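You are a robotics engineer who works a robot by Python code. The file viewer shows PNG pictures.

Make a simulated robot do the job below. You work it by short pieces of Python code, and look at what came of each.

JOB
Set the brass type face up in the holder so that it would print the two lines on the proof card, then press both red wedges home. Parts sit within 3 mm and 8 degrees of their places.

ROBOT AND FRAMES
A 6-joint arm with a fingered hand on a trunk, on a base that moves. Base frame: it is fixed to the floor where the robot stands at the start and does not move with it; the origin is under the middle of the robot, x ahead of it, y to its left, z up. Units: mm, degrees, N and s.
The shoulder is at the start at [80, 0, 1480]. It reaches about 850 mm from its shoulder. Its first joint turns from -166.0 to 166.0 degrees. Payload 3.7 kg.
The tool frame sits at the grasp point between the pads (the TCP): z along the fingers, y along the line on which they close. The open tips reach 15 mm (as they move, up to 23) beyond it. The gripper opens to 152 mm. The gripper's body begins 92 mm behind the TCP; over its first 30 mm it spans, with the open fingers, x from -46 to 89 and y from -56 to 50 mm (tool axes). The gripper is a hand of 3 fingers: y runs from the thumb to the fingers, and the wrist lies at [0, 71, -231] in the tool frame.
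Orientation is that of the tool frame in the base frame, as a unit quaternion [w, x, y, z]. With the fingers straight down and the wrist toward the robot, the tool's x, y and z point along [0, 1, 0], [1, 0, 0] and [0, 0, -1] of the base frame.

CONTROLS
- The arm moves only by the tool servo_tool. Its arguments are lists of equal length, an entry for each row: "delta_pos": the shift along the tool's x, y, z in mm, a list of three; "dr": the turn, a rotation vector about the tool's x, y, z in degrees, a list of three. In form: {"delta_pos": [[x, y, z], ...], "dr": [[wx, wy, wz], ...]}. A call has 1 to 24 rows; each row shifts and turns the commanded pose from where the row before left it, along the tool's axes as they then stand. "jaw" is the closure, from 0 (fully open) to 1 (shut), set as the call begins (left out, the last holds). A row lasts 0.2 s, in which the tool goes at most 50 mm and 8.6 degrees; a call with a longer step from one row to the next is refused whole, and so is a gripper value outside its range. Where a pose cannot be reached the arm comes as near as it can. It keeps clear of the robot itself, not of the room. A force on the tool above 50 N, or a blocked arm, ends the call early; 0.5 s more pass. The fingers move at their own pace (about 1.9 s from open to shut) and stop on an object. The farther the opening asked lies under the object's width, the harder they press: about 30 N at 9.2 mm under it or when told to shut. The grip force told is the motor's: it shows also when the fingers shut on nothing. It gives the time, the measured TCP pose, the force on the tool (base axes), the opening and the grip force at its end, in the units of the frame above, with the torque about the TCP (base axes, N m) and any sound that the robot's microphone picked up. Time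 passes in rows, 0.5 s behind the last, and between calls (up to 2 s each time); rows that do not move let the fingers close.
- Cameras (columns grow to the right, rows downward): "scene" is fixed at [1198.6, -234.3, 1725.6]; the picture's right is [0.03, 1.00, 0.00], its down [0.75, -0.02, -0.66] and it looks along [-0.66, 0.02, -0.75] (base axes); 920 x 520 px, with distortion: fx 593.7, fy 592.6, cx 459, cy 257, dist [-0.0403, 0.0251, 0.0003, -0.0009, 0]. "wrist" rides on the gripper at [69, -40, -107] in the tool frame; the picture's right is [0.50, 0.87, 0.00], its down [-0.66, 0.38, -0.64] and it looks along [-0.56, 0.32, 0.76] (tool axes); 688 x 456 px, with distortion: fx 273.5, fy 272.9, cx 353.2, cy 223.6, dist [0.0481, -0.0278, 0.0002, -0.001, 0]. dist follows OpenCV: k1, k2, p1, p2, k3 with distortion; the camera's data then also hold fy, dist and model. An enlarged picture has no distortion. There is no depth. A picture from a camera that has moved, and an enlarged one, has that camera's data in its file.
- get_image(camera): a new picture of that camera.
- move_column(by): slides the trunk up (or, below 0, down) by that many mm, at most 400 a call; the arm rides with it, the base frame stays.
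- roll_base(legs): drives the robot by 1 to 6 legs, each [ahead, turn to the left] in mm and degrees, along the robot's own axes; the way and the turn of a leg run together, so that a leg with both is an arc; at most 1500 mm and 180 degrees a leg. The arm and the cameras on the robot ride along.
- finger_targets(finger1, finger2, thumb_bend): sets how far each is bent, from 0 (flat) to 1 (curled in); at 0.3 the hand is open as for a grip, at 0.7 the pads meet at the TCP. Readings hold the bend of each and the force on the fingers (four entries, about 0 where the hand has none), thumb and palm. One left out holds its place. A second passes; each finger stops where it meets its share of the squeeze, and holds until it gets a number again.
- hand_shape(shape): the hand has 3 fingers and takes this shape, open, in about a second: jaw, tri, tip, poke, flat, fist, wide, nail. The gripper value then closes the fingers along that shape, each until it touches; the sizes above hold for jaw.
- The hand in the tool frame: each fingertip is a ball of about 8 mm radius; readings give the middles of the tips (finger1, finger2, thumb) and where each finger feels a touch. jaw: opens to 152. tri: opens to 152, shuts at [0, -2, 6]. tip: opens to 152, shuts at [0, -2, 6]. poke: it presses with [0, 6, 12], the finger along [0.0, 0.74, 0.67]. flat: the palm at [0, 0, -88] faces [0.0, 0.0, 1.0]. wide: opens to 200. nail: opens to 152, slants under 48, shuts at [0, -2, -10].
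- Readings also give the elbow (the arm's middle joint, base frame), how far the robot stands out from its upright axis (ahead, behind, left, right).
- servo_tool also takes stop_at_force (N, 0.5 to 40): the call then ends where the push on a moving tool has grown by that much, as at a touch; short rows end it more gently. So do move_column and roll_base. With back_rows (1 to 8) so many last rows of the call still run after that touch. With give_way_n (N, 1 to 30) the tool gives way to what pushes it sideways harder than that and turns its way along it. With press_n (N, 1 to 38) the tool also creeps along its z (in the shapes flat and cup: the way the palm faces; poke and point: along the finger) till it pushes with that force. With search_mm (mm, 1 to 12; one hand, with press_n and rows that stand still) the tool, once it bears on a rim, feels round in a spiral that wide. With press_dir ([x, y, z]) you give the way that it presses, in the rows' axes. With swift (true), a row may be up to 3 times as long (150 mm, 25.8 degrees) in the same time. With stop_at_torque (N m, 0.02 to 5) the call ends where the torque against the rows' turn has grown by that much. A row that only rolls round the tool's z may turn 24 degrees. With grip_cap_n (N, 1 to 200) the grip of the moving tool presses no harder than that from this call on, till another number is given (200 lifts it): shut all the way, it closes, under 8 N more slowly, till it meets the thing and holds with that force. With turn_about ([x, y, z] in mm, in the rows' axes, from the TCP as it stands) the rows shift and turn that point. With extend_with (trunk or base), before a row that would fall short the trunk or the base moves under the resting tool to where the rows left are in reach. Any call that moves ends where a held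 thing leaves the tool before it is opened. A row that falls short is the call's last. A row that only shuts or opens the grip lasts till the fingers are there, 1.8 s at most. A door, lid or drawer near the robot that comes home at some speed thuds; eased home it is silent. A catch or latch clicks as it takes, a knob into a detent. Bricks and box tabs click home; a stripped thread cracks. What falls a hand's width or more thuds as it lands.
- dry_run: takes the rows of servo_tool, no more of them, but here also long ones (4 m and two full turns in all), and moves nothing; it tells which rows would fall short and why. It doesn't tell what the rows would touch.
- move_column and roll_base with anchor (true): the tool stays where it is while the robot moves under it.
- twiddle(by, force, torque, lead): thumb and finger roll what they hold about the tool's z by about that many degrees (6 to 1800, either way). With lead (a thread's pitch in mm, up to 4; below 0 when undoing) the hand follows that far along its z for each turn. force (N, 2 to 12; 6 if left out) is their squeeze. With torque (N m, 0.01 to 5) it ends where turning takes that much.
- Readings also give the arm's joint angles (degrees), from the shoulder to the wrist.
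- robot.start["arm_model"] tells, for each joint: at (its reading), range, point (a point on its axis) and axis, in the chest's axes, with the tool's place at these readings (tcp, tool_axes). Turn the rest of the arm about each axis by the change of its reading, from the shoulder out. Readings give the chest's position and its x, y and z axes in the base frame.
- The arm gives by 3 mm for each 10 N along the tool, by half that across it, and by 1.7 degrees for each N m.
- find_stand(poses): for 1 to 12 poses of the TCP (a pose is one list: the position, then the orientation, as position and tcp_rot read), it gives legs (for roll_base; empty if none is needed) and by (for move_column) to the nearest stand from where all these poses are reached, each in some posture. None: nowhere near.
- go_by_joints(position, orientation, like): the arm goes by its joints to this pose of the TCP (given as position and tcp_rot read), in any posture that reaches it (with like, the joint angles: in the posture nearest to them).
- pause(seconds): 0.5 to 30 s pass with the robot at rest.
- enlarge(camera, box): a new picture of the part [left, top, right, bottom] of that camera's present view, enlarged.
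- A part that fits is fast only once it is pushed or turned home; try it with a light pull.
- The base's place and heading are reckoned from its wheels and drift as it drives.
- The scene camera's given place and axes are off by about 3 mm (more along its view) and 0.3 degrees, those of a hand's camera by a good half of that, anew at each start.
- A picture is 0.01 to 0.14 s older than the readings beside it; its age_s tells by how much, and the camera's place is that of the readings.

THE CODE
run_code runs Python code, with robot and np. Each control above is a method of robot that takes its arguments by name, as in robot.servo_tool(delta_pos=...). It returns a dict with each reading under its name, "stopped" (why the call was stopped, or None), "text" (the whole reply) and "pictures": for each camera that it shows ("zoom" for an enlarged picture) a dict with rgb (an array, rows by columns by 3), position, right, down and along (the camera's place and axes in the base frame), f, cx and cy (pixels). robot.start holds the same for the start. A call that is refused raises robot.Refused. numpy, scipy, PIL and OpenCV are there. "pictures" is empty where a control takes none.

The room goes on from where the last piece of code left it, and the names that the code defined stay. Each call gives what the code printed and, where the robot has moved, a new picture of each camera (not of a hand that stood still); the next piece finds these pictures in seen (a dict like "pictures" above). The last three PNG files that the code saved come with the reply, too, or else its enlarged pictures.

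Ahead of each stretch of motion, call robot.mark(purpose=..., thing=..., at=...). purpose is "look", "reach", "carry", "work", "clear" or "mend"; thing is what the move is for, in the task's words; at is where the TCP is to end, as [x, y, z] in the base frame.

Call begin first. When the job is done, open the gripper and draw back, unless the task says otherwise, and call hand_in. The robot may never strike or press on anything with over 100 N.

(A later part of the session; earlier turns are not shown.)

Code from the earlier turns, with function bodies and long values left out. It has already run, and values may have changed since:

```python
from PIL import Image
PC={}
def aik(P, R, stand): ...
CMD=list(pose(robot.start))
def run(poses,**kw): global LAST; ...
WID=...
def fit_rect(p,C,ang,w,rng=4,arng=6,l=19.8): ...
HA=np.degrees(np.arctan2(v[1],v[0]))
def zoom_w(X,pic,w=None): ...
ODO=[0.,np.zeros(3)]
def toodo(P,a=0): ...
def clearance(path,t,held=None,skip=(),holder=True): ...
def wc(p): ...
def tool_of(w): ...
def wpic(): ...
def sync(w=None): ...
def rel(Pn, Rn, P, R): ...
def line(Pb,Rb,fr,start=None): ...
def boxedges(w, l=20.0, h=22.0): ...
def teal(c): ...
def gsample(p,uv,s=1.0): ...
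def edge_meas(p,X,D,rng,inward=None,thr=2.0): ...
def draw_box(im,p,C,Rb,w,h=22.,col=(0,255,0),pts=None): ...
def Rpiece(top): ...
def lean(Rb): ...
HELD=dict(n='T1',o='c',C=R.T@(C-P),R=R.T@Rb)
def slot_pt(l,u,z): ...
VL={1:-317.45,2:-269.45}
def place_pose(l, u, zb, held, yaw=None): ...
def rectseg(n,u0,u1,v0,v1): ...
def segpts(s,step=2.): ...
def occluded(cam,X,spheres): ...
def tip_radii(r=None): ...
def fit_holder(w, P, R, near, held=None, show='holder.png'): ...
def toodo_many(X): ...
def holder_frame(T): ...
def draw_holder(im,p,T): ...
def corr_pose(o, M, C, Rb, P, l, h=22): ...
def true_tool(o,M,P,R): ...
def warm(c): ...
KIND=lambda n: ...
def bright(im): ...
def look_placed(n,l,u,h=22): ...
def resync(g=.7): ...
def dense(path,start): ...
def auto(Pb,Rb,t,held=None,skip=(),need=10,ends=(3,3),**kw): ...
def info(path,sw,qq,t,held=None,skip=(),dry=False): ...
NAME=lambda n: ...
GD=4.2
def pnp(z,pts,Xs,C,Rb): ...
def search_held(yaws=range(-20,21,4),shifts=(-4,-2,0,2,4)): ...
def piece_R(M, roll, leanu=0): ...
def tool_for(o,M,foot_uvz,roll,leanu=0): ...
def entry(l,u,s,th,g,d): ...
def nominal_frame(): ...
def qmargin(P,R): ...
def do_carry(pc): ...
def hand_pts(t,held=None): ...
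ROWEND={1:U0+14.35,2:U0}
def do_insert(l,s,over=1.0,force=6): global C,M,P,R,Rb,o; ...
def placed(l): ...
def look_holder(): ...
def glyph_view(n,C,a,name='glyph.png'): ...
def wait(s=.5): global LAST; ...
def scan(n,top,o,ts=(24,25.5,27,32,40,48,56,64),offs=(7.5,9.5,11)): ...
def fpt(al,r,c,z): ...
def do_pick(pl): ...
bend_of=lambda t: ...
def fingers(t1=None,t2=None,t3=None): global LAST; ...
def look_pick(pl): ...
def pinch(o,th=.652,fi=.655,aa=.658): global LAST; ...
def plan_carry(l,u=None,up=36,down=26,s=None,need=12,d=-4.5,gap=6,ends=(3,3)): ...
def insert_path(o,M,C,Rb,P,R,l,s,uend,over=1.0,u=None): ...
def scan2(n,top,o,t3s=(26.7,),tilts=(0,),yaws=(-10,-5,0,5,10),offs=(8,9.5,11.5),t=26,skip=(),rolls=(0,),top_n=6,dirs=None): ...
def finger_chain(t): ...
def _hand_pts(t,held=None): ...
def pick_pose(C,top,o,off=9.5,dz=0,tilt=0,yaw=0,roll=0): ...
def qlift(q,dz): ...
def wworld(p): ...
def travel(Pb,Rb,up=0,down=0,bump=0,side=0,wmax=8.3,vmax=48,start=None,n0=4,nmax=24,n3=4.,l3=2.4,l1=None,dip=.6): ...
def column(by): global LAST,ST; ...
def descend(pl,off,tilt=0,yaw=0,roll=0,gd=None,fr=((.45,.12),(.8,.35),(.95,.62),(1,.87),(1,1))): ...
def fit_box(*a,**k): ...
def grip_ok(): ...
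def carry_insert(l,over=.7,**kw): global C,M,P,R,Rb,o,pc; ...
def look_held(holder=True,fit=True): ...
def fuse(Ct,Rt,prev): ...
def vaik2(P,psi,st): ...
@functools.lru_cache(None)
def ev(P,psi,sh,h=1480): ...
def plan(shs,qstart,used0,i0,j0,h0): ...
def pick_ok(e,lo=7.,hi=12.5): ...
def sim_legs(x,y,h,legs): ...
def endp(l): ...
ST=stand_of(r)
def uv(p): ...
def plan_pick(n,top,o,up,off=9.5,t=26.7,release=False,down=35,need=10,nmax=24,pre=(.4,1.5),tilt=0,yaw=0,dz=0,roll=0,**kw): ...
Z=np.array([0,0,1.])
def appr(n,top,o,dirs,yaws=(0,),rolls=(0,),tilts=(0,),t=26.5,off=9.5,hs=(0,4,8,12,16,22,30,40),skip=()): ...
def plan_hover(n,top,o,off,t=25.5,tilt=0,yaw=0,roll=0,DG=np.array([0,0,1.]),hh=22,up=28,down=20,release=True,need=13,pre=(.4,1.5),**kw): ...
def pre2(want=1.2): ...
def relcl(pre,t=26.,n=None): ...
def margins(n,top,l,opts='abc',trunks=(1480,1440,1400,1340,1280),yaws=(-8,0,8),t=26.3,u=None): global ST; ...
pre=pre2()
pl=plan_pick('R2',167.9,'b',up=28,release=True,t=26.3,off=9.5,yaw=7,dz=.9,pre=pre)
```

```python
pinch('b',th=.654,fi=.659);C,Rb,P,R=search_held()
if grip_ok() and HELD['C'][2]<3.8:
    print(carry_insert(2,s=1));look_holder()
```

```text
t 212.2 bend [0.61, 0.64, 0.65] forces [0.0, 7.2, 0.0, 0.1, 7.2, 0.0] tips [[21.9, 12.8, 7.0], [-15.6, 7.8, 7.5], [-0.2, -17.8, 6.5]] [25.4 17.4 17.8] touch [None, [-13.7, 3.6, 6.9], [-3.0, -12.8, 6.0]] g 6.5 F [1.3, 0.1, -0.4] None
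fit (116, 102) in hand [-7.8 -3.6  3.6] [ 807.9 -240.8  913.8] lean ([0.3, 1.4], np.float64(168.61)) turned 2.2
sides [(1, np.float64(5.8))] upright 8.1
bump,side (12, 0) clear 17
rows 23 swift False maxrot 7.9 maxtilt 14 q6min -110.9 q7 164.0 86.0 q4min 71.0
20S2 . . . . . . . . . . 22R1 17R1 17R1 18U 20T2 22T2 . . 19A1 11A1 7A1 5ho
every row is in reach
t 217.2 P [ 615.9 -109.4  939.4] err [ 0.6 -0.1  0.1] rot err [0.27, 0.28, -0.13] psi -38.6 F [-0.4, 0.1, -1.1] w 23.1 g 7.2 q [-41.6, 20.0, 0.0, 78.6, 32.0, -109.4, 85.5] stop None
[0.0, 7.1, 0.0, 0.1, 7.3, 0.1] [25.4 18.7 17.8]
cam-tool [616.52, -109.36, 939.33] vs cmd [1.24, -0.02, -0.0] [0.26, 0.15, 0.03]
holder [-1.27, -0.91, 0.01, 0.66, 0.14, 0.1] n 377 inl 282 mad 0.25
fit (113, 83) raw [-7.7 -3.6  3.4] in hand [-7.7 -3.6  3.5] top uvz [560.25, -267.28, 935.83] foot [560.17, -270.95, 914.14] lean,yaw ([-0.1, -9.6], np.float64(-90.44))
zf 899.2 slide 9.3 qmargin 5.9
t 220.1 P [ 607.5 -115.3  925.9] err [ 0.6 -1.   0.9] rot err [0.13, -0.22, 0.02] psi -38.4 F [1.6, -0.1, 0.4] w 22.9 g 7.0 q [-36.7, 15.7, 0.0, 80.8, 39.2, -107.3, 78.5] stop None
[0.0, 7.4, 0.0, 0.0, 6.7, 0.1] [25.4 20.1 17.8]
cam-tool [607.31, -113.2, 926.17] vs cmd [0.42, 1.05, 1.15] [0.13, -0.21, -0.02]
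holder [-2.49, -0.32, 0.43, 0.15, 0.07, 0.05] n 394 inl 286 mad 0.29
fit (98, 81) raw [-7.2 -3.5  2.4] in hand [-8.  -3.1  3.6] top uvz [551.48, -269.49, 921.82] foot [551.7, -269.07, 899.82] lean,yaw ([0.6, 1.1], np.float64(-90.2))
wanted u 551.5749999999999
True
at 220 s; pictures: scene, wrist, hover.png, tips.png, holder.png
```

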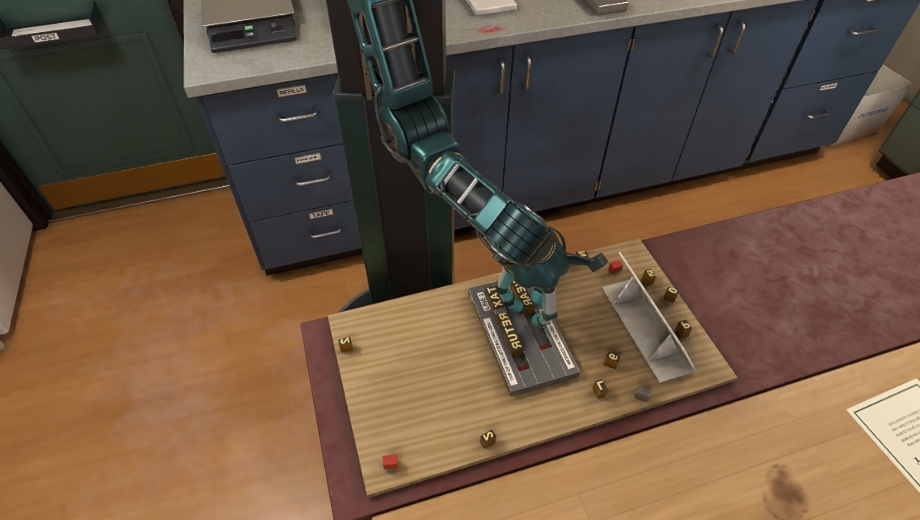

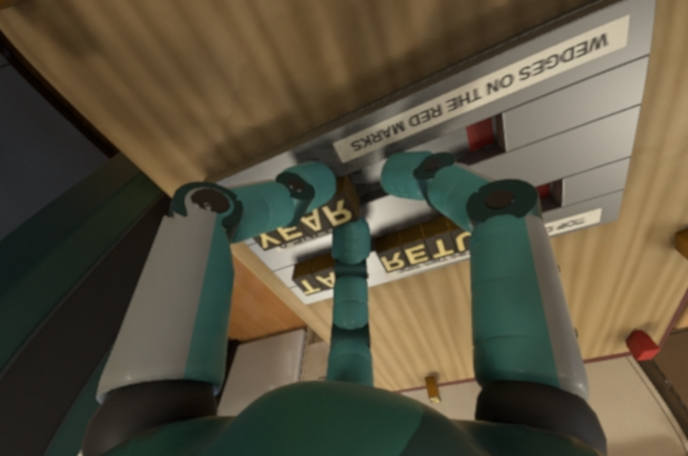

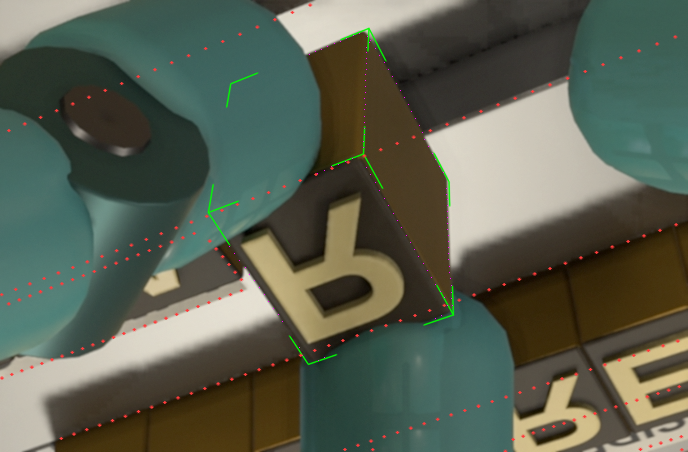

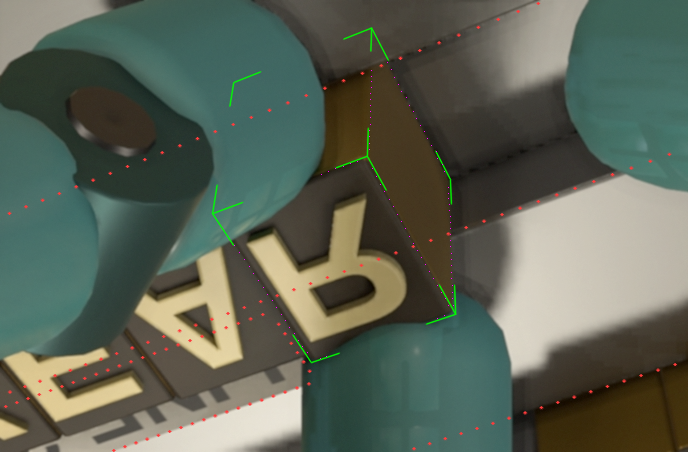

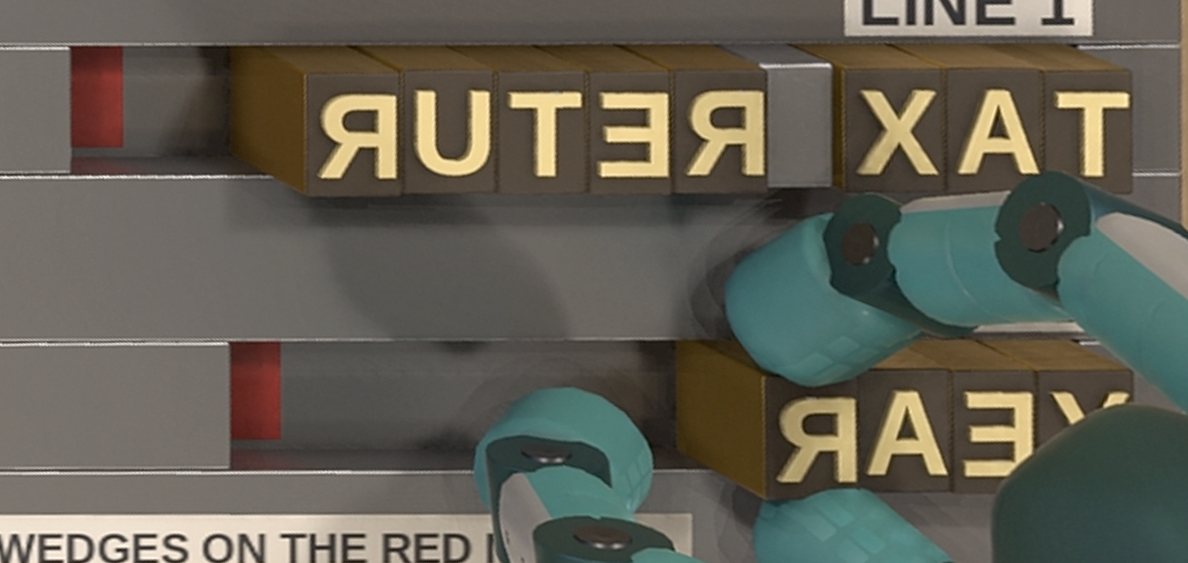

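```python
placed(2)
margins('G2',244.2,2,opts='b',trunks=(1360,1345,1330),yaws=(-6,-3,0))
scan2('G2',244.2,'b',t3s=(26.3,),t=26.3,yaws=(-4,0),offs=(9.5,),top_n=2)
def plan_high(n,top,o,drop,hh=22,off=9.5,t=26.3,yaw=0,roll=0,tilt=0,up=28,pre=(.4,1.5),need=13,DG=Z,**kw):
    resync();C,a=toodo(PC[n][0],top);Pg,Rg=pick_pose(C,a,o,off,6.2-GD,tilt,yaw,roll);jaw=None if np.ndim(t) else round((84-t)/75.4,3)
    pre=[(CMD[0]+(z if np.ndim(z) else [0,0,z]),CMD[1]) for z in pre]
    path,sw,qq=auto(Pg+DG*hh+drop*Z,Rg,t,up=up,down=0,start=pre[-1] if pre else None,nmax=24-len(pre),need=need,ends=(3,1),**kw)
    path=pre+path;ok,cl=info(path,sw,qq,t);print('column',clearance([(Pg+DG*hh+z*Z,Rg) for z in np.linspace(drop,0,8)],t))
    return dict(n=n,top=top,o=o,path=path,sw=sw,ok=ok,cl=cl[3:],Pg=Pg,jaw=jaw,off=off)
pre=pre2();relcl(pre)
pl=plan_high('G2',244.2,'b',145,yaw=-3,pre=pre)
```

```text
G2 b 1360  y-6: 17/16 q7 122 y-3: 12/17 q7 117 y0: 7/17 q7 113 | place -6 q7 99 r8.5: -6 r-8.5: -10
G2 b 1345  y-6: 25/16 q7 124 y-3: 20/17 q7 120 y0: 15/17 q7 116 | place -8 q7 102 r8.5: -8 r-8.5: -12
G2 b 1330  y-6: 32/16 q7 126 y-3: 27/17 q7 122 y0: 22/17 q7 119 | place -10 q7 105 r8.5: -9 r-8.5: -15
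G2 (17, 26.3, 0, 0, 0, 9.5, np.float64(-72.4), [(17, 'n6'), (21, 'n6'), (22, 'card'), (22, 'card'), (22, 'card')])
G2 (16, 26.3, 0, 0, -4, 9.5, np.float64(-66.4), [(16, 'n6'), (21, 'n6'), (25, 'card'), (25, 'card'), (25, 'card')])
dv -1.0
line1 [(4, 'X'), (4, 'X'), (5, 'X')] all [(2, 'R2'), (3, 'R2'), (3, 'A1')]
bump,side (0, 0) clear 24
rows 13 swift False maxrot 7.7 maxtilt 3 q6min -110.9 q7 80.0 124.0 q4min 46.0
3A1 2A1 7A1 20R2 24R2 . . . . . . . .
every row is in reach
column [(92, 'card'), (74, 'card'), (57, 'card'), (42, 'card'), (33, 'card'), (26, 'card'), (25, 'card'), (13, 'G2')]
at 220 s; pictures: scene, wrist
```

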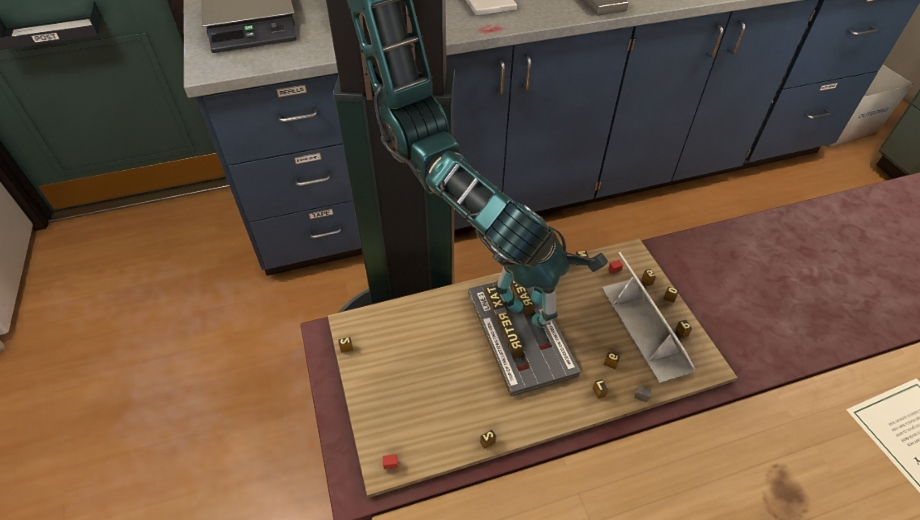

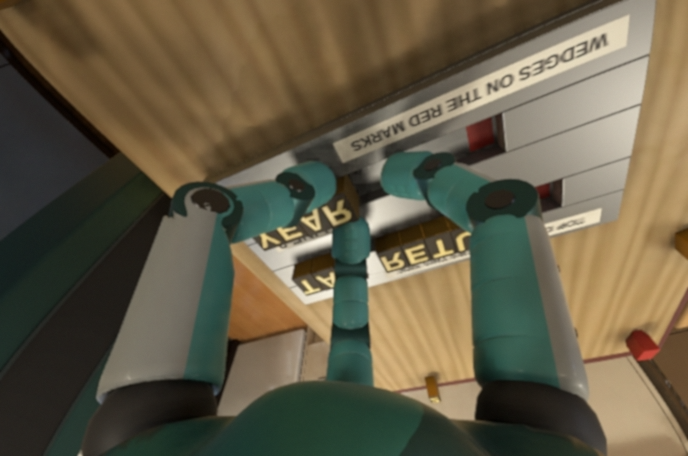

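```python
def do_high(pl,drop):
    robot.mark(purpose='reach',thing=NAME(pl['n']),at=pl['Pg'].round().tolist())
    r=run(pl['path'],swift=pl['sw'],**({} if pl['jaw'] is None else {'jaw':pl['jaw']}))
    if r['stopped']: return
    column(-drop);return look_pick(pl)
e=do_high(pl,145);print(e);look_holder()
```

```text
t 223.1 P [ 774.6   39.4 1079.5] err [-1.4 -0.2 -1.2] rot err [0.11, 0.46, -0.18] psi -89.7 F [0.3, -0.2, -0.1] w 36.2 g 0.1 q [-41.5, 53.0, 0.0, 46.1, 32.6, -75.4, 124.8] stop None
t 225.4 P [774.3  39.3 936.3] err [-1.7 -0.3  0.6] rot err [0.11, 0.34, -0.29] psi -89.8 F [0.5, 0.7, -0.5] w 36.2 g 0.0 q [-41.5, 53.0, 0.0, 46.2, 32.7, -75.5, 124.8] stop None
[248.9, -358.4, 1334.9]
cam-tool [775.55, 40.12, 936.43] vs cmd [-0.49, 0.49, 0.73] [0.1, 0.33, -0.29]
rect [-3.  -0.1  0. ] [11.66, 19.99, 3.05] box (157, 130) dz 0.79 scale 1.0059 yaw err 3.3 off 11.43 side 1.45 top in tool z 24.71
(np.float64(11.428197648335043), np.float64(1.4512331067583673), np.float64(24.708021321481056))
at 225 s; pictures: scene, wrist, pick.png, holder.png
```

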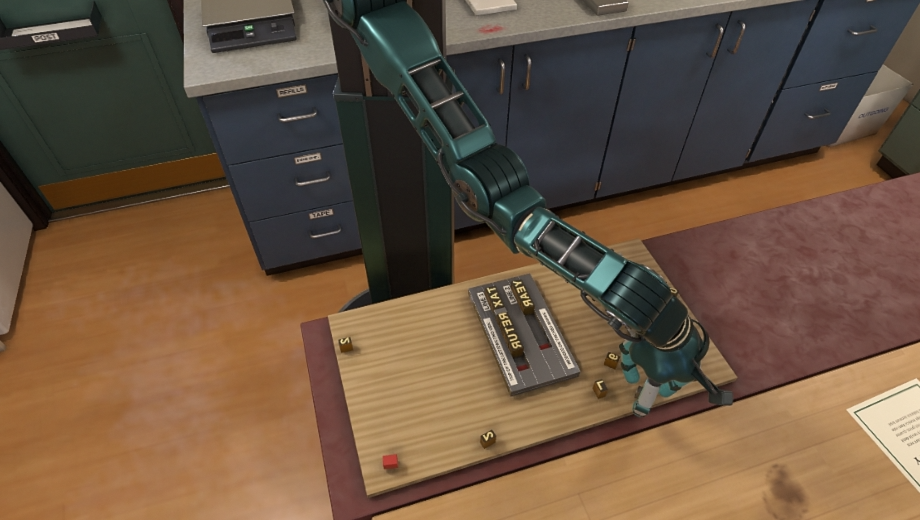

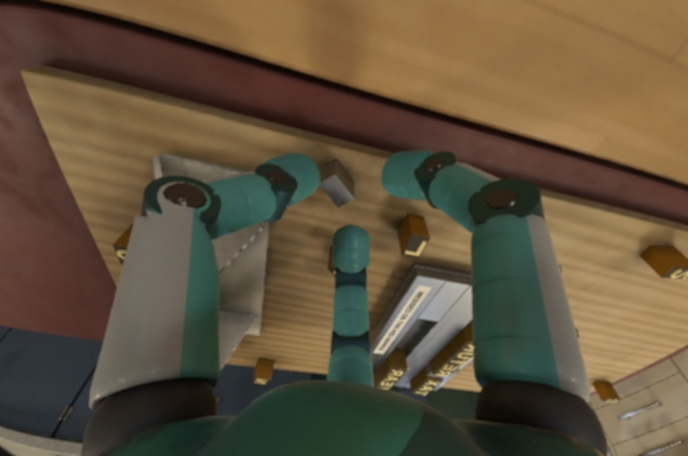

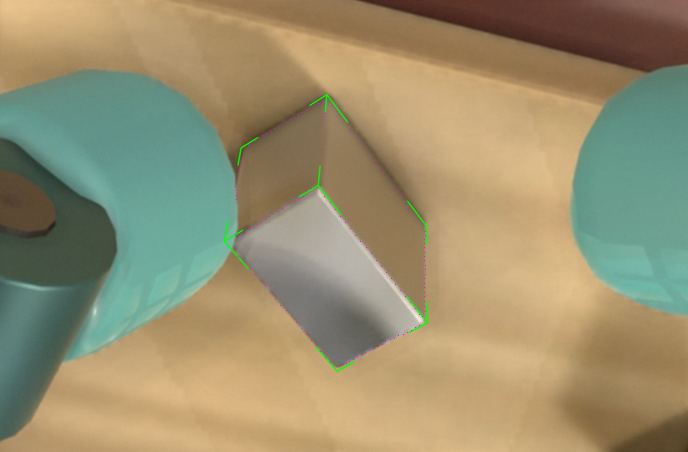

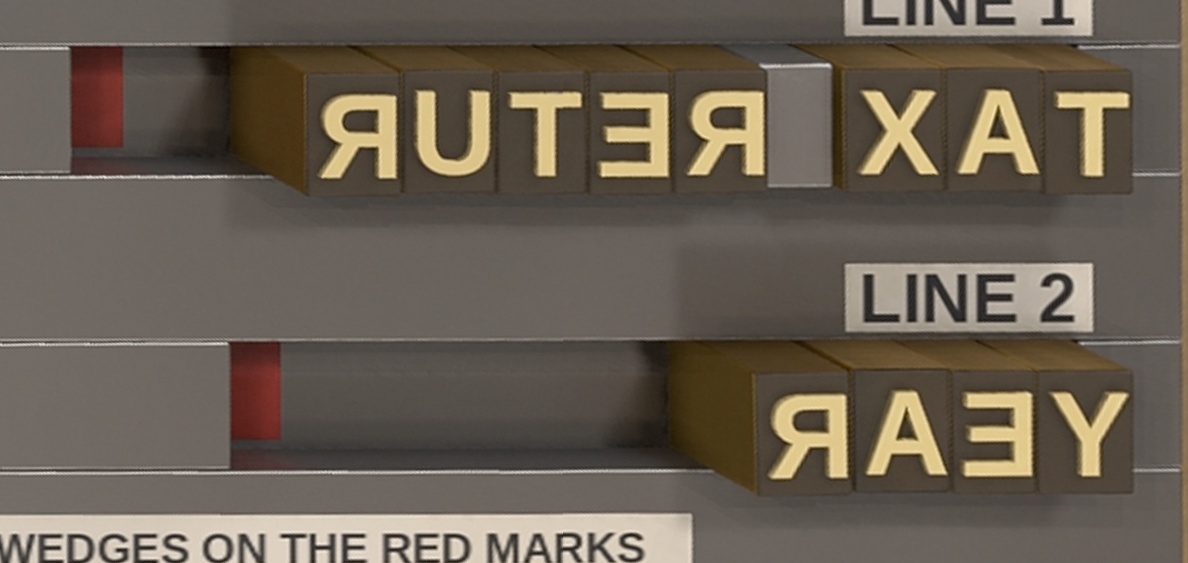

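```python
e=descend(pl,9.3,0,-2,0,gd=3.8,fr=((.5,.2),(.9,.5),(1,.82),(1,1)));print(e,pick_ok(e))
```

```text
[(9, 'G2'), (4, 'G2'), (2, 'G2'), (2, 'G2')]
t 227.5 P [773.3  38.3 914.2] err [-0.  -0.7  0.8] rot err [0.1, 0.22, 0.06] psi -88.2 F [0.2, 0.3, -0.6] w 36.2 g 0.1 q [-41.6, 52.0, 0.0, 43.6, 33.4, -72.9, 121.4] stop None
[0.0, 0.0, 0.0, 0.1, 0.0, 0.1]
cam-tool [772.62, 37.9, 914.13] vs cmd [-0.71, -1.08, 0.73] [0.25, 0.03, -0.02]
rect [-3.2 -1.4  0. ] [11.45, 19.53, 5.5] box (158, 125) dz 0.37 scale 1.0096 yaw err 2.1 off 9.79 side -0.54 top in tool z 3.11
(np.float64(9.793378014646468), np.float64(-0.5433311355429401), np.float64(3.110759418296311)) True
at 227 s; pictures: scene, wrist, pick.png
```

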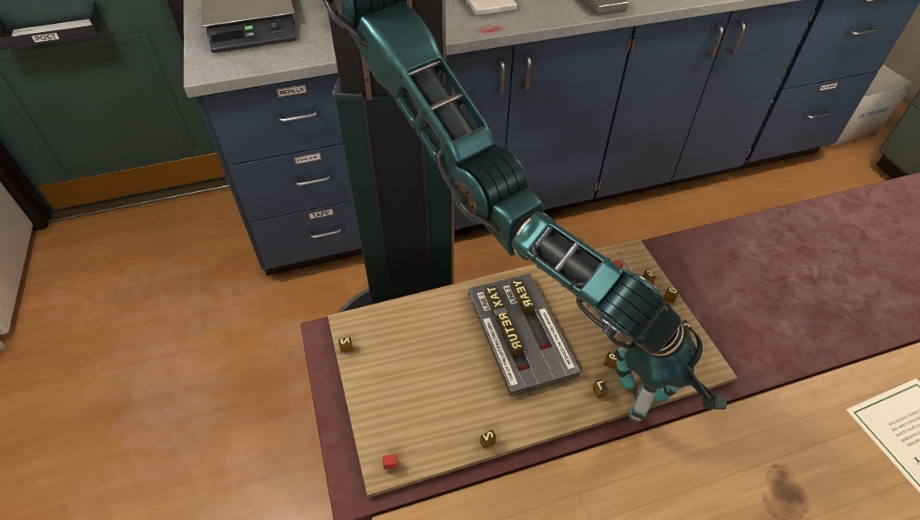

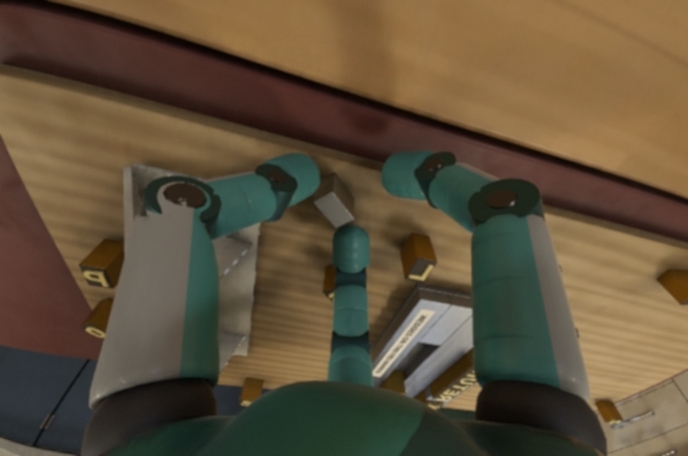

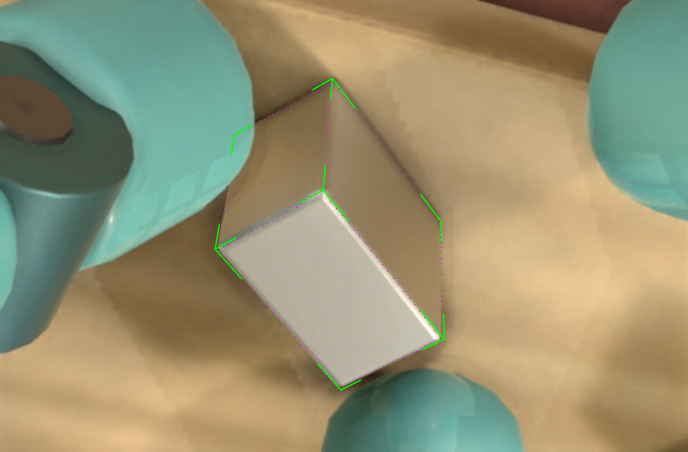

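```python
pinch('b',th=.654,fi=.659);C,Rb,P,R=search_held()
if grip_ok() and HELD['C'][2]<4:
    o,M=nominal_frame();robot.mark(purpose='carry',thing=NAME('G2'),at=(o+M@[ROWEND[2]+6,VL[2],922]).round().tolist())
    r=column(145);print(r['finger forces'])
    pc=plan_carry(2,s=1,up=0,ends=(1,3))
```

```text
t 228.7 bend [0.61, 0.64, 0.65] forces [0.0, 6.3, 0.0, 0.0, 6.3, 0.0] tips [[22.8, 13.5, 5.7], [-16.4, 9.7, 6.7], [0.2, -17.5, 6.2]] [26.5 19.1 17.5] touch [None, [-12.0, 3.2, 7.4], [-2.9, -13.8, 7.4]] g 6.6 F [-0.1, -0.3, 0.0] None
fit (110, 87) in hand [-6.3 -3.   1.6] [765.9  40.7 912.3] lean ([1.0, 2.9], np.float64(-118.69)) turned -2.6
t 230.9 P [ 771.6   38.7 1057.5] err [-1.7 -0.3 -0.9] rot err [0.1, 0.22, 0.06] psi -88.2 F [-1.2, -0.2, -0.6] w 23.6 g 7.1 q [-41.6, 52.1, 0.0, 43.5, 33.4, -72.8, 121.4] stop None
[249.7, -356.2, 1479.2]
[0.1, 6.4, 0.1, 0.1, 6.5, 0.0]
sides [(1, np.float64(9.1))] upright 11.5
bump,side (0, 0) clear 17
rows 11 swift False maxrot 7.9 maxtilt 11 q6min -109.5 q7 120.0 89.0 q4min 44.0
. . . . . . . 17R2 8R2 5R2 3R2
every row is in reach
at 231 s; pictures: scene, wrist, tips.png
```

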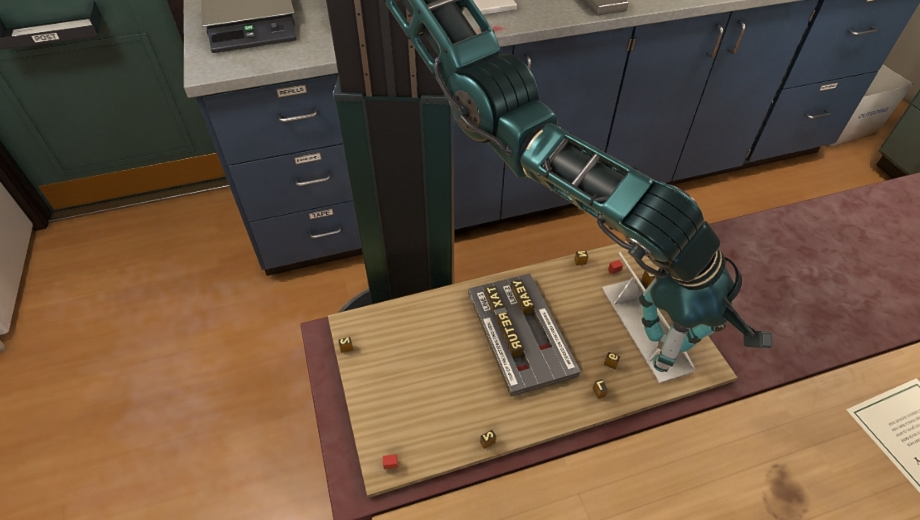

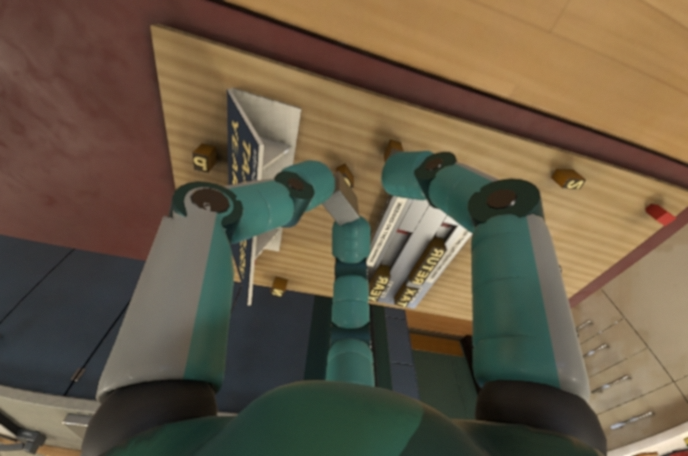

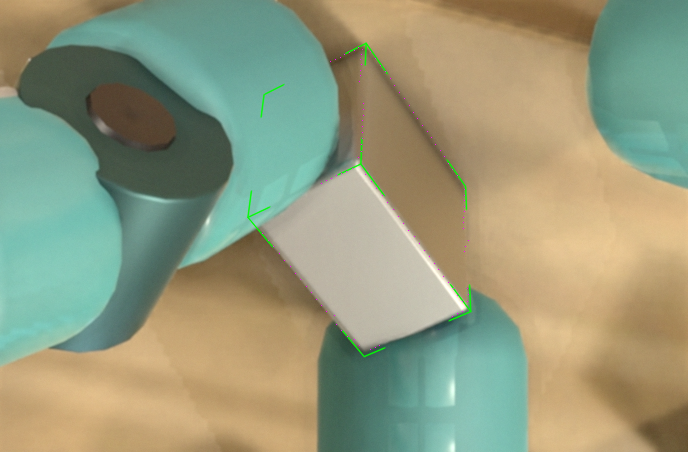

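```python
print(carry_insert(2,s=1,up=0,ends=(1,3),gap=7.5));look_holder()
```

```text
sides [(1, np.float64(9.2))] upright 11.6
bump,side (0, 0) clear 18
rows 11 swift False maxrot 7.9 maxtilt 11 q6min -109.4 q7 120.0 89.0 q4min 44.0
. . . . . . . 18R2 9R2 6R2 4R2
every row is in reach
t 233.6 P [ 628.8 -107.9  935.3] err [-0.1 -0.6  0.3] rot err [-0.47, 0.1, -0.11] psi -43.7 F [-0.5, -0.3, -1.0] w 23.6 g 6.6 q [-41.5, 22.2, 0.0, 74.5, 30.5, -105.8, 89.4] stop None
[0.1, 6.3, 0.1, 0.0, 6.4, 0.0] [26.5 18.3 18.6]
cam-tool [628.87, -106.75, 935.12] vs cmd [-0.04, 0.6, 0.16] [-0.36, 0.1, -0.23]
holder [-2.25, -0.25, -0.54, 0.23, 0.05, -0.01] n 352 inl 255 mad 0.31
fit (104, 74) raw [-7.5 -2.9  5.3] in hand [-6.3 -3.4  3.5] top uvz [574.75, -267.66, 932.07] foot [573.85, -271.64, 913.0] lean,yaw ([-3.0, -11.6], np.float64(-88.17))
zf 901.0 slide 9.4 qmargin 11.1
t 236.7 P [ 620.5 -114.   924.9] err [ 1.  -1.3  1. ] rot err [-0.34, -0.03, -0.1] psi -46.0 F [1.0, -0.5, 0.0] w 24.1 g 4.3 q [-35.4, 15.1, 0.0, 81.8, 39.6, -102.5, 82.7] stop None
[0.0, 4.4, 0.0, 0.0, 4.5, 0.0] [26.5 18.3 19.5]
cam-tool [621.77, -112.22, 924.27] vs cmd [2.22, 0.46, 0.42] [-0.19, -0.08, -0.09]
holder [-1.01, 0.18, -0.49, 0.37, -0.0, 0.02] n 386 inl 268 mad 0.22
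fit (93, 74) raw [-5.4 -3.8  2.5] in hand [-6.  -3.6  3.4] top uvz [565.54, -269.94, 920.88] foot [565.56, -269.65, 901.38] lean,yaw ([0.0, 0.8], np.float64(-89.75))
wanted u 565.175
True
at 237 s; pictures: scene, wrist, hover.png, tips.png, holder.png
```

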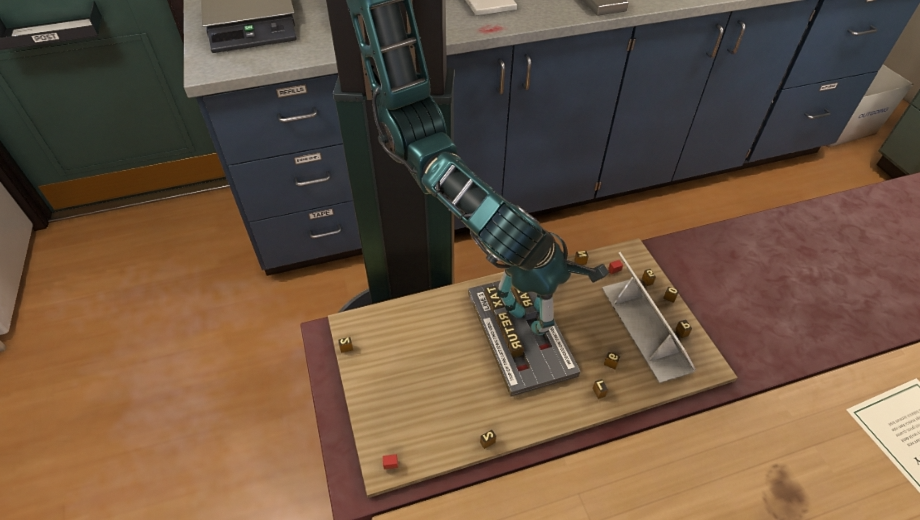

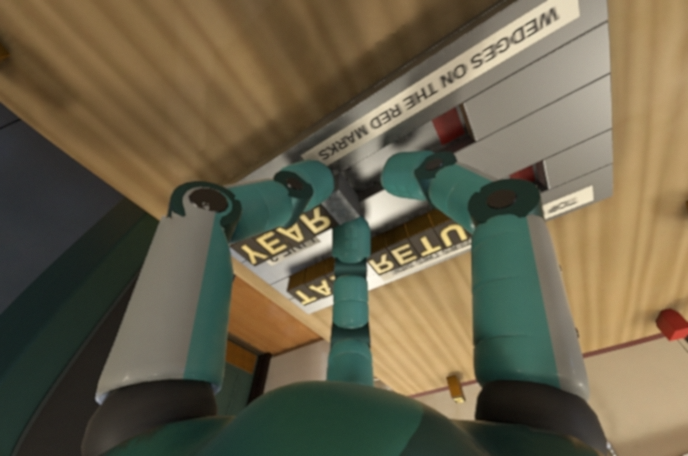

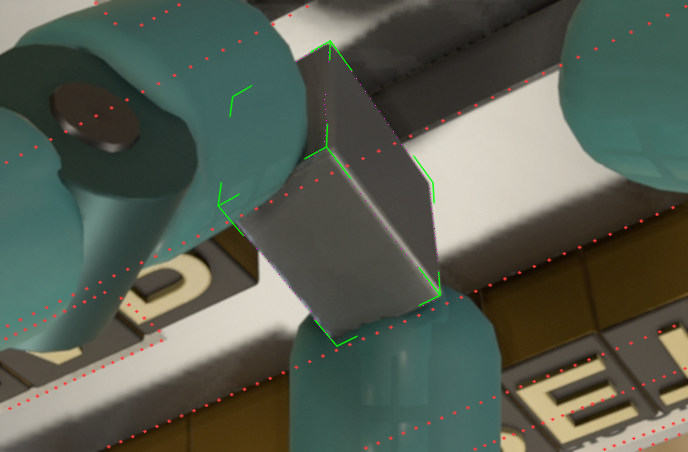

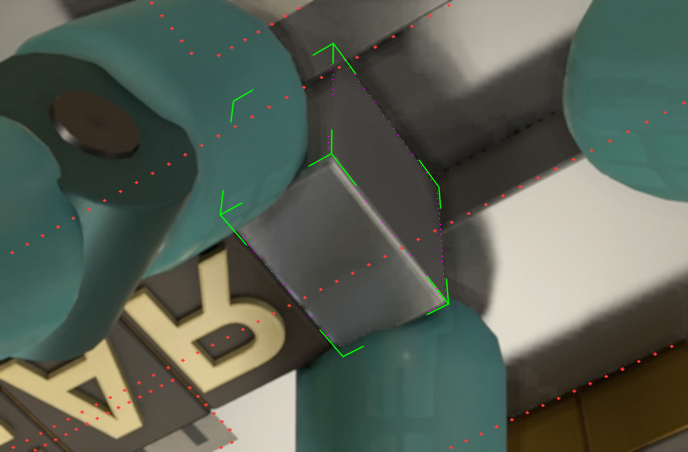

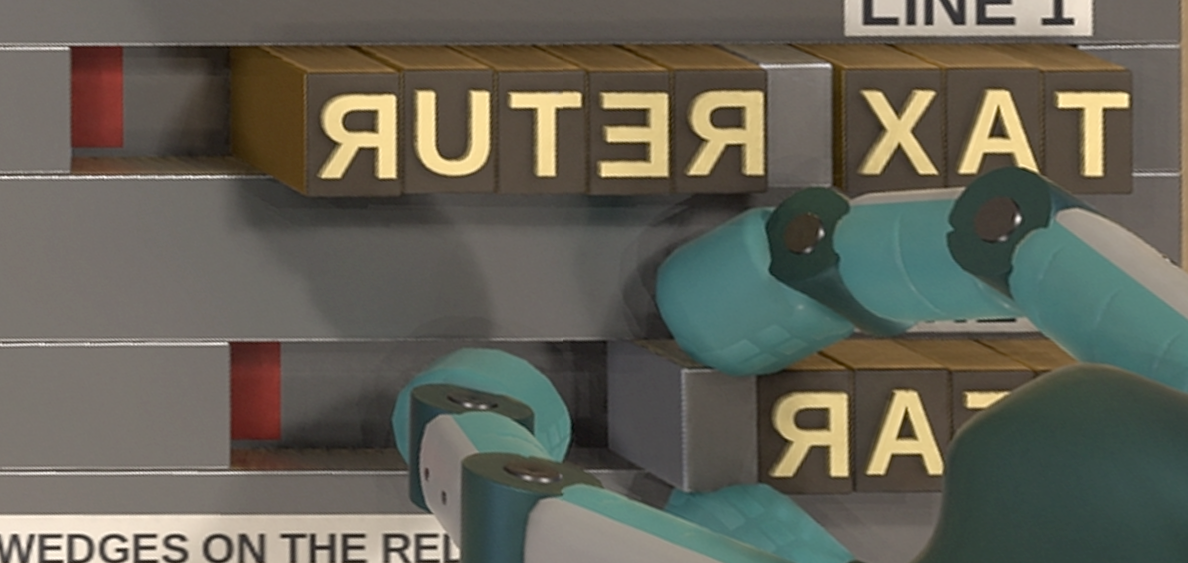

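```python
placed(2)
pre=pre2();relcl(pre)
pl=plan_pick('N',-84.7,'b',up=28,release=True,t=26.5,off=9.5,yaw=0,dz=.3,pre=pre)
if pl['ok'] and min(pl['cl'])>=2:
    e=do_pick(pl);look_holder();print(e,pick_ok(e))
```

```text
dv 2.0
line1 [(2, 'R3'), (3, 'R3'), (5, 'R3')] all [(2, 'R3'), (3, 'R3'), (2, 'R2')]
bump,side (0, 0) clear 17
rows 12 swift False maxrot 2.5 maxtilt 2 q6min -106.4 q7 84.0 110.0 q4min 84.0
1ho 2R2 5R2 17R2 18R2 23A1 . 23N 19N 9N 4N 4N
every row is in reach
t 239.6 P [497.6  -4.6 915.1] err [-1.4 -1.1 -1.5] rot err [0.15, 0.29, 0.18] psi -55.2 F [0.4, 0.0, 0.0] w 35.5 g 0.0 q [-60.1, 11.6, 0.0, 84.8, 37.7, -82.2, 109.9] stop None
[[22.8, 13.5, 5.7], [-23.1, 12.7, 6.8], [0.0, -26.7, 5.3]] [0.6, 0.6, 0.61] [0.1, 0.0, 0.0, 0.0, 0.0, 0.1]
cam-tool [496.89, -3.79, 915.47] vs cmd [-2.15, -0.32, -1.13] [0.19, 0.19, 0.17]
rect [-1.9 -0.   0. ] [14.13, 19.67, 4.19] box (167, 98) dz -3.19 scale 0.9804 yaw err -0.9 off 9.66 side 0.19 top in tool z 2.17
(np.float64(9.662541365623506), np.float64(0.19052815596588923), np.float64(2.167969291483587)) True
at 240 s; pictures: scene, wrist, pick.png, holder.png
```

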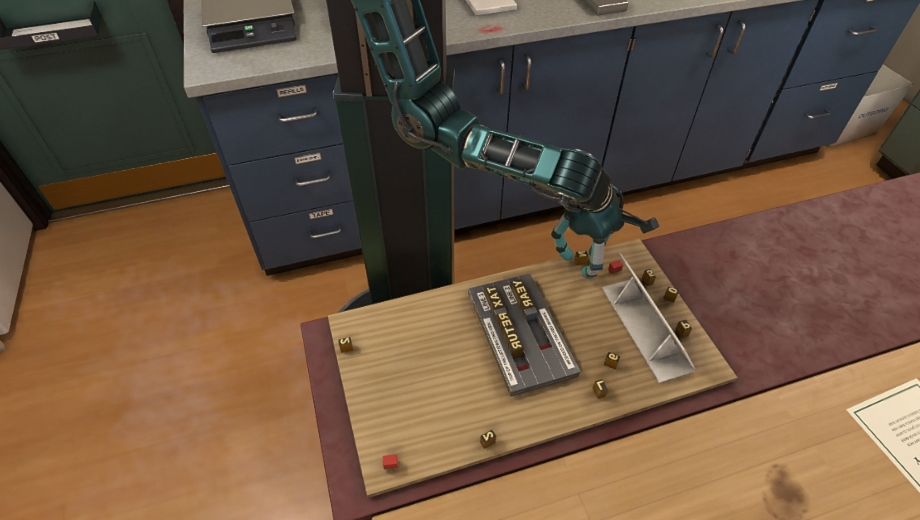

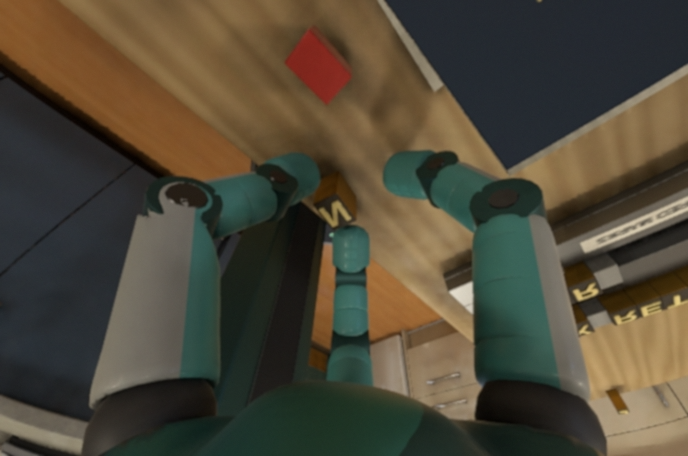

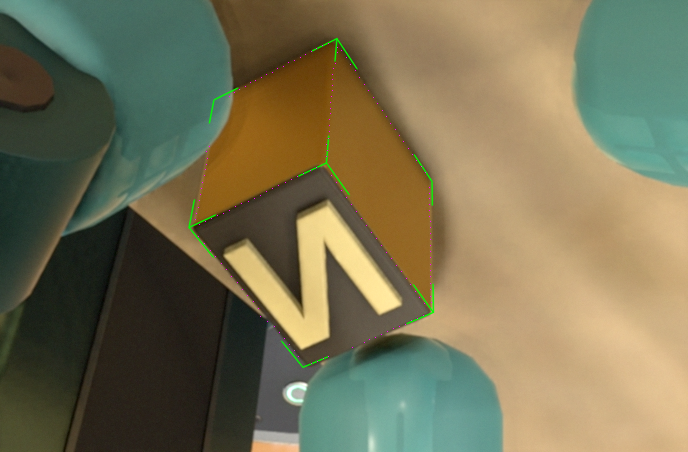

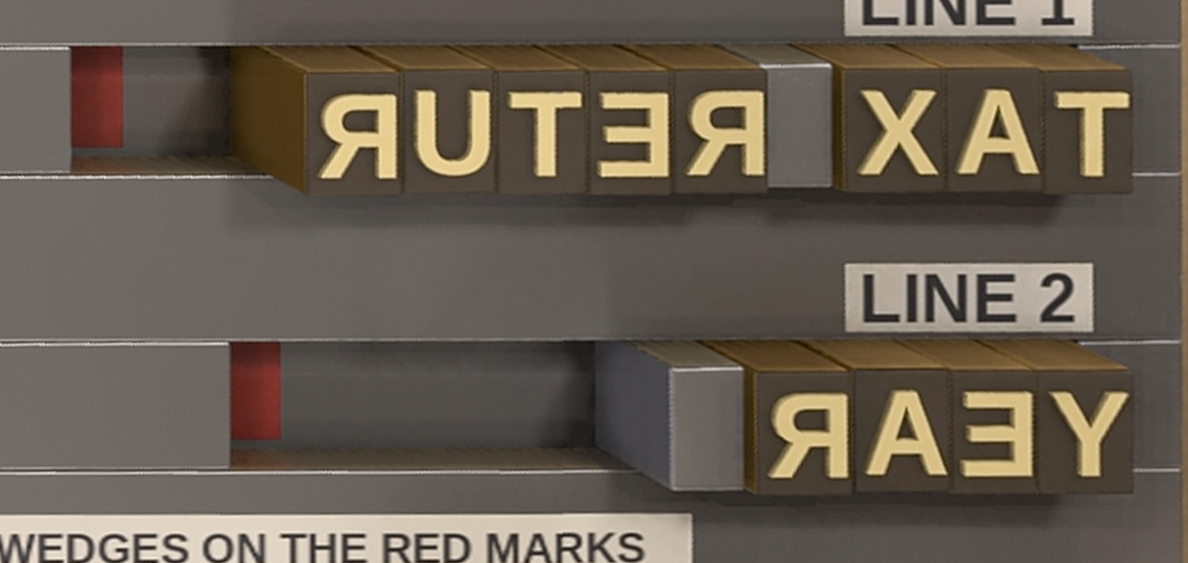

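```python
w,P,R=sync();C,a=toodo(PC['N'][0],-84.7);z=zoom_w(C-[0,0,6],w,125)
f=fit_rect(z,C,a,14.4,3,2,20)
for wd in (14.0,14.2,14.4,14.6,14.9):
    Cb,Rb,q,pts=fit_box(z,f[0],Rpiece(f[1]),wd,22,prior=(3,.5),kind=KIND('N'),rngs=(5,3,3));print(wd,q,(Cb-C).round(2))
zw=zoom_w(toodo(PC['W2'][0])[0]-[0,0,8],w,110);Image.fromarray(bright(zw['rgb'])).save('w2.png')
```

```text
cam-tool [496.89, -3.79, 915.47] vs cmd [-2.15, -0.32, -1.13] [0.19, 0.19, 0.17]
14.0 (168, 106) [-1.1  1.1  1.7]
14.2 (169, 124) [-1.4  0.6  1. ]
14.4 (168, 122) [-1.7  0.2  0.3]
14.6 (167, 112) [-1.9  0.  -0. ]
14.9 (166, 99) [-2.4 -0.7 -1.4]
at 240 s; pictures: w2.png
```

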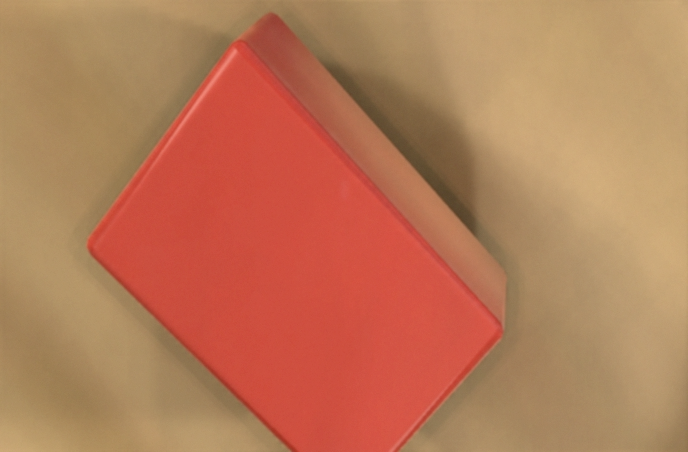

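```python
WID['N']=14.3
e=look_pick(pl)
if pick_ok(e):
    pinch('b',th=.654,fi=.659);C,Rb,P,R=search_held()
    if grip_ok() and HELD['C'][2]<3.8:
        print(carry_insert(1));look_holder()
```

```text
cam-tool [496.89, -3.79, 915.47] vs cmd [-2.15, -0.32, -1.13] [0.19, 0.19, 0.17]
rect [-1.9 -0.2  0. ] [14.12, 19.87, 4.33] box (168, 124) dz -1.56 scale 0.9902 yaw err -1.1 off 9.35 side 0.02 top in tool z 1.65
t 240.8 bend [0.6, 0.65, 0.65] forces [0.0, 6.5, 0.0, 0.1, 6.4, 0.1] tips [[22.8, 13.5, 5.7], [-16.1, 9.1, 6.3], [-0.4, -18.3, 6.0]] [26.5 18.5 18.3] touch [None, [-12.8, 3.9, 6.4], [-3.3, -13.2, 6.1]] g 6.3 F [-0.6, -0.5, -0.2] None
fit (118, 103) in hand [-7.  -4.1  0.8] [489.   -4.6 914.7] lean ([0.6, 1.1], np.float64(-86.42)) turned -0.1
sides [(-1, np.float64(9.9)), (1, np.float64(11.8))] upright 13.5
bump,side (12, 0.2) clear 14
rows 16 swift False maxrot 5.1 maxtilt 8 q6min -108.9 q7 111.0 65.0 q4min 54.0
. . . . 20ca . . . 16R1 16R1 18R1 18R1 15R1 8R1 6R1 5ho
every row is in reach
t 244.3 P [ 710.4 -139.4  937.5] err [-2.2 -0.8  0.7] rot err [-0.09, 0.16, -0.18] psi -43.3 F [0.4, 0.5, -0.6] w 24.5 g 6.7 q [-23.3, 32.1, 0.0, 54.2, 43.5, -105.4, 65.5] stop None
[0.1, 6.4, 0.0, 0.1, 6.4, 0.1] [26.5 18.5 18.3]
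cam-tool [711.46, -139.98, 937.86] vs cmd [-1.1, -1.39, 1.09] [-0.16, 0.25, -0.27]
holder [-3.44, -1.85, 0.08, 0.02, 0.01, 0.01] n 482 inl 379 mad 0.29
fit (119, 93) raw [-6.9 -4.2  0.9] in hand [-7.3 -4.   1.4] top uvz [645.98, -319.71, 936.15] foot [645.97, -316.62, 914.37] lean,yaw ([-0.0, 8.0], np.float64(-90.2))
zf 900.2 slide 8.8 qmargin 10.1
t 247.4 P [ 704.2 -138.7  926. ] err [ 0.8 -0.1  3.2] rot err [0.28, 0.11, 0.08] psi -43.1 F [1.2, 1.1, 0.0] w 24.3 g 3.9 q [-27.5, 31.1, 0.0, 55.5, 36.9, -103.2, 69.3] stop None
[0.1, 3.8, 0.1, 0.0, 4.7, 0.1] [26.5 20.5 17.4]
cam-tool [704.95, -138.2, 923.6] vs cmd [1.56, 0.36, 0.84] [0.32, 0.07, 0.07]
holder [-1.97, -0.97, -1.01, 0.16, -0.02, 0.11] n 408 inl 298 mad 0.27
fit (99, 80) raw [-6.  -4.4  0.5] in hand [-7.6 -3.6  2.8] top uvz [638.47, -317.47, 921.6] foot [638.6, -317.44, 899.6] lean,yaw ([0.3, 0.1], np.float64(-89.38))
wanted u 637.85
True
at 247 s; pictures: scene, wrist, hover.png, tips.png, holder.png
```

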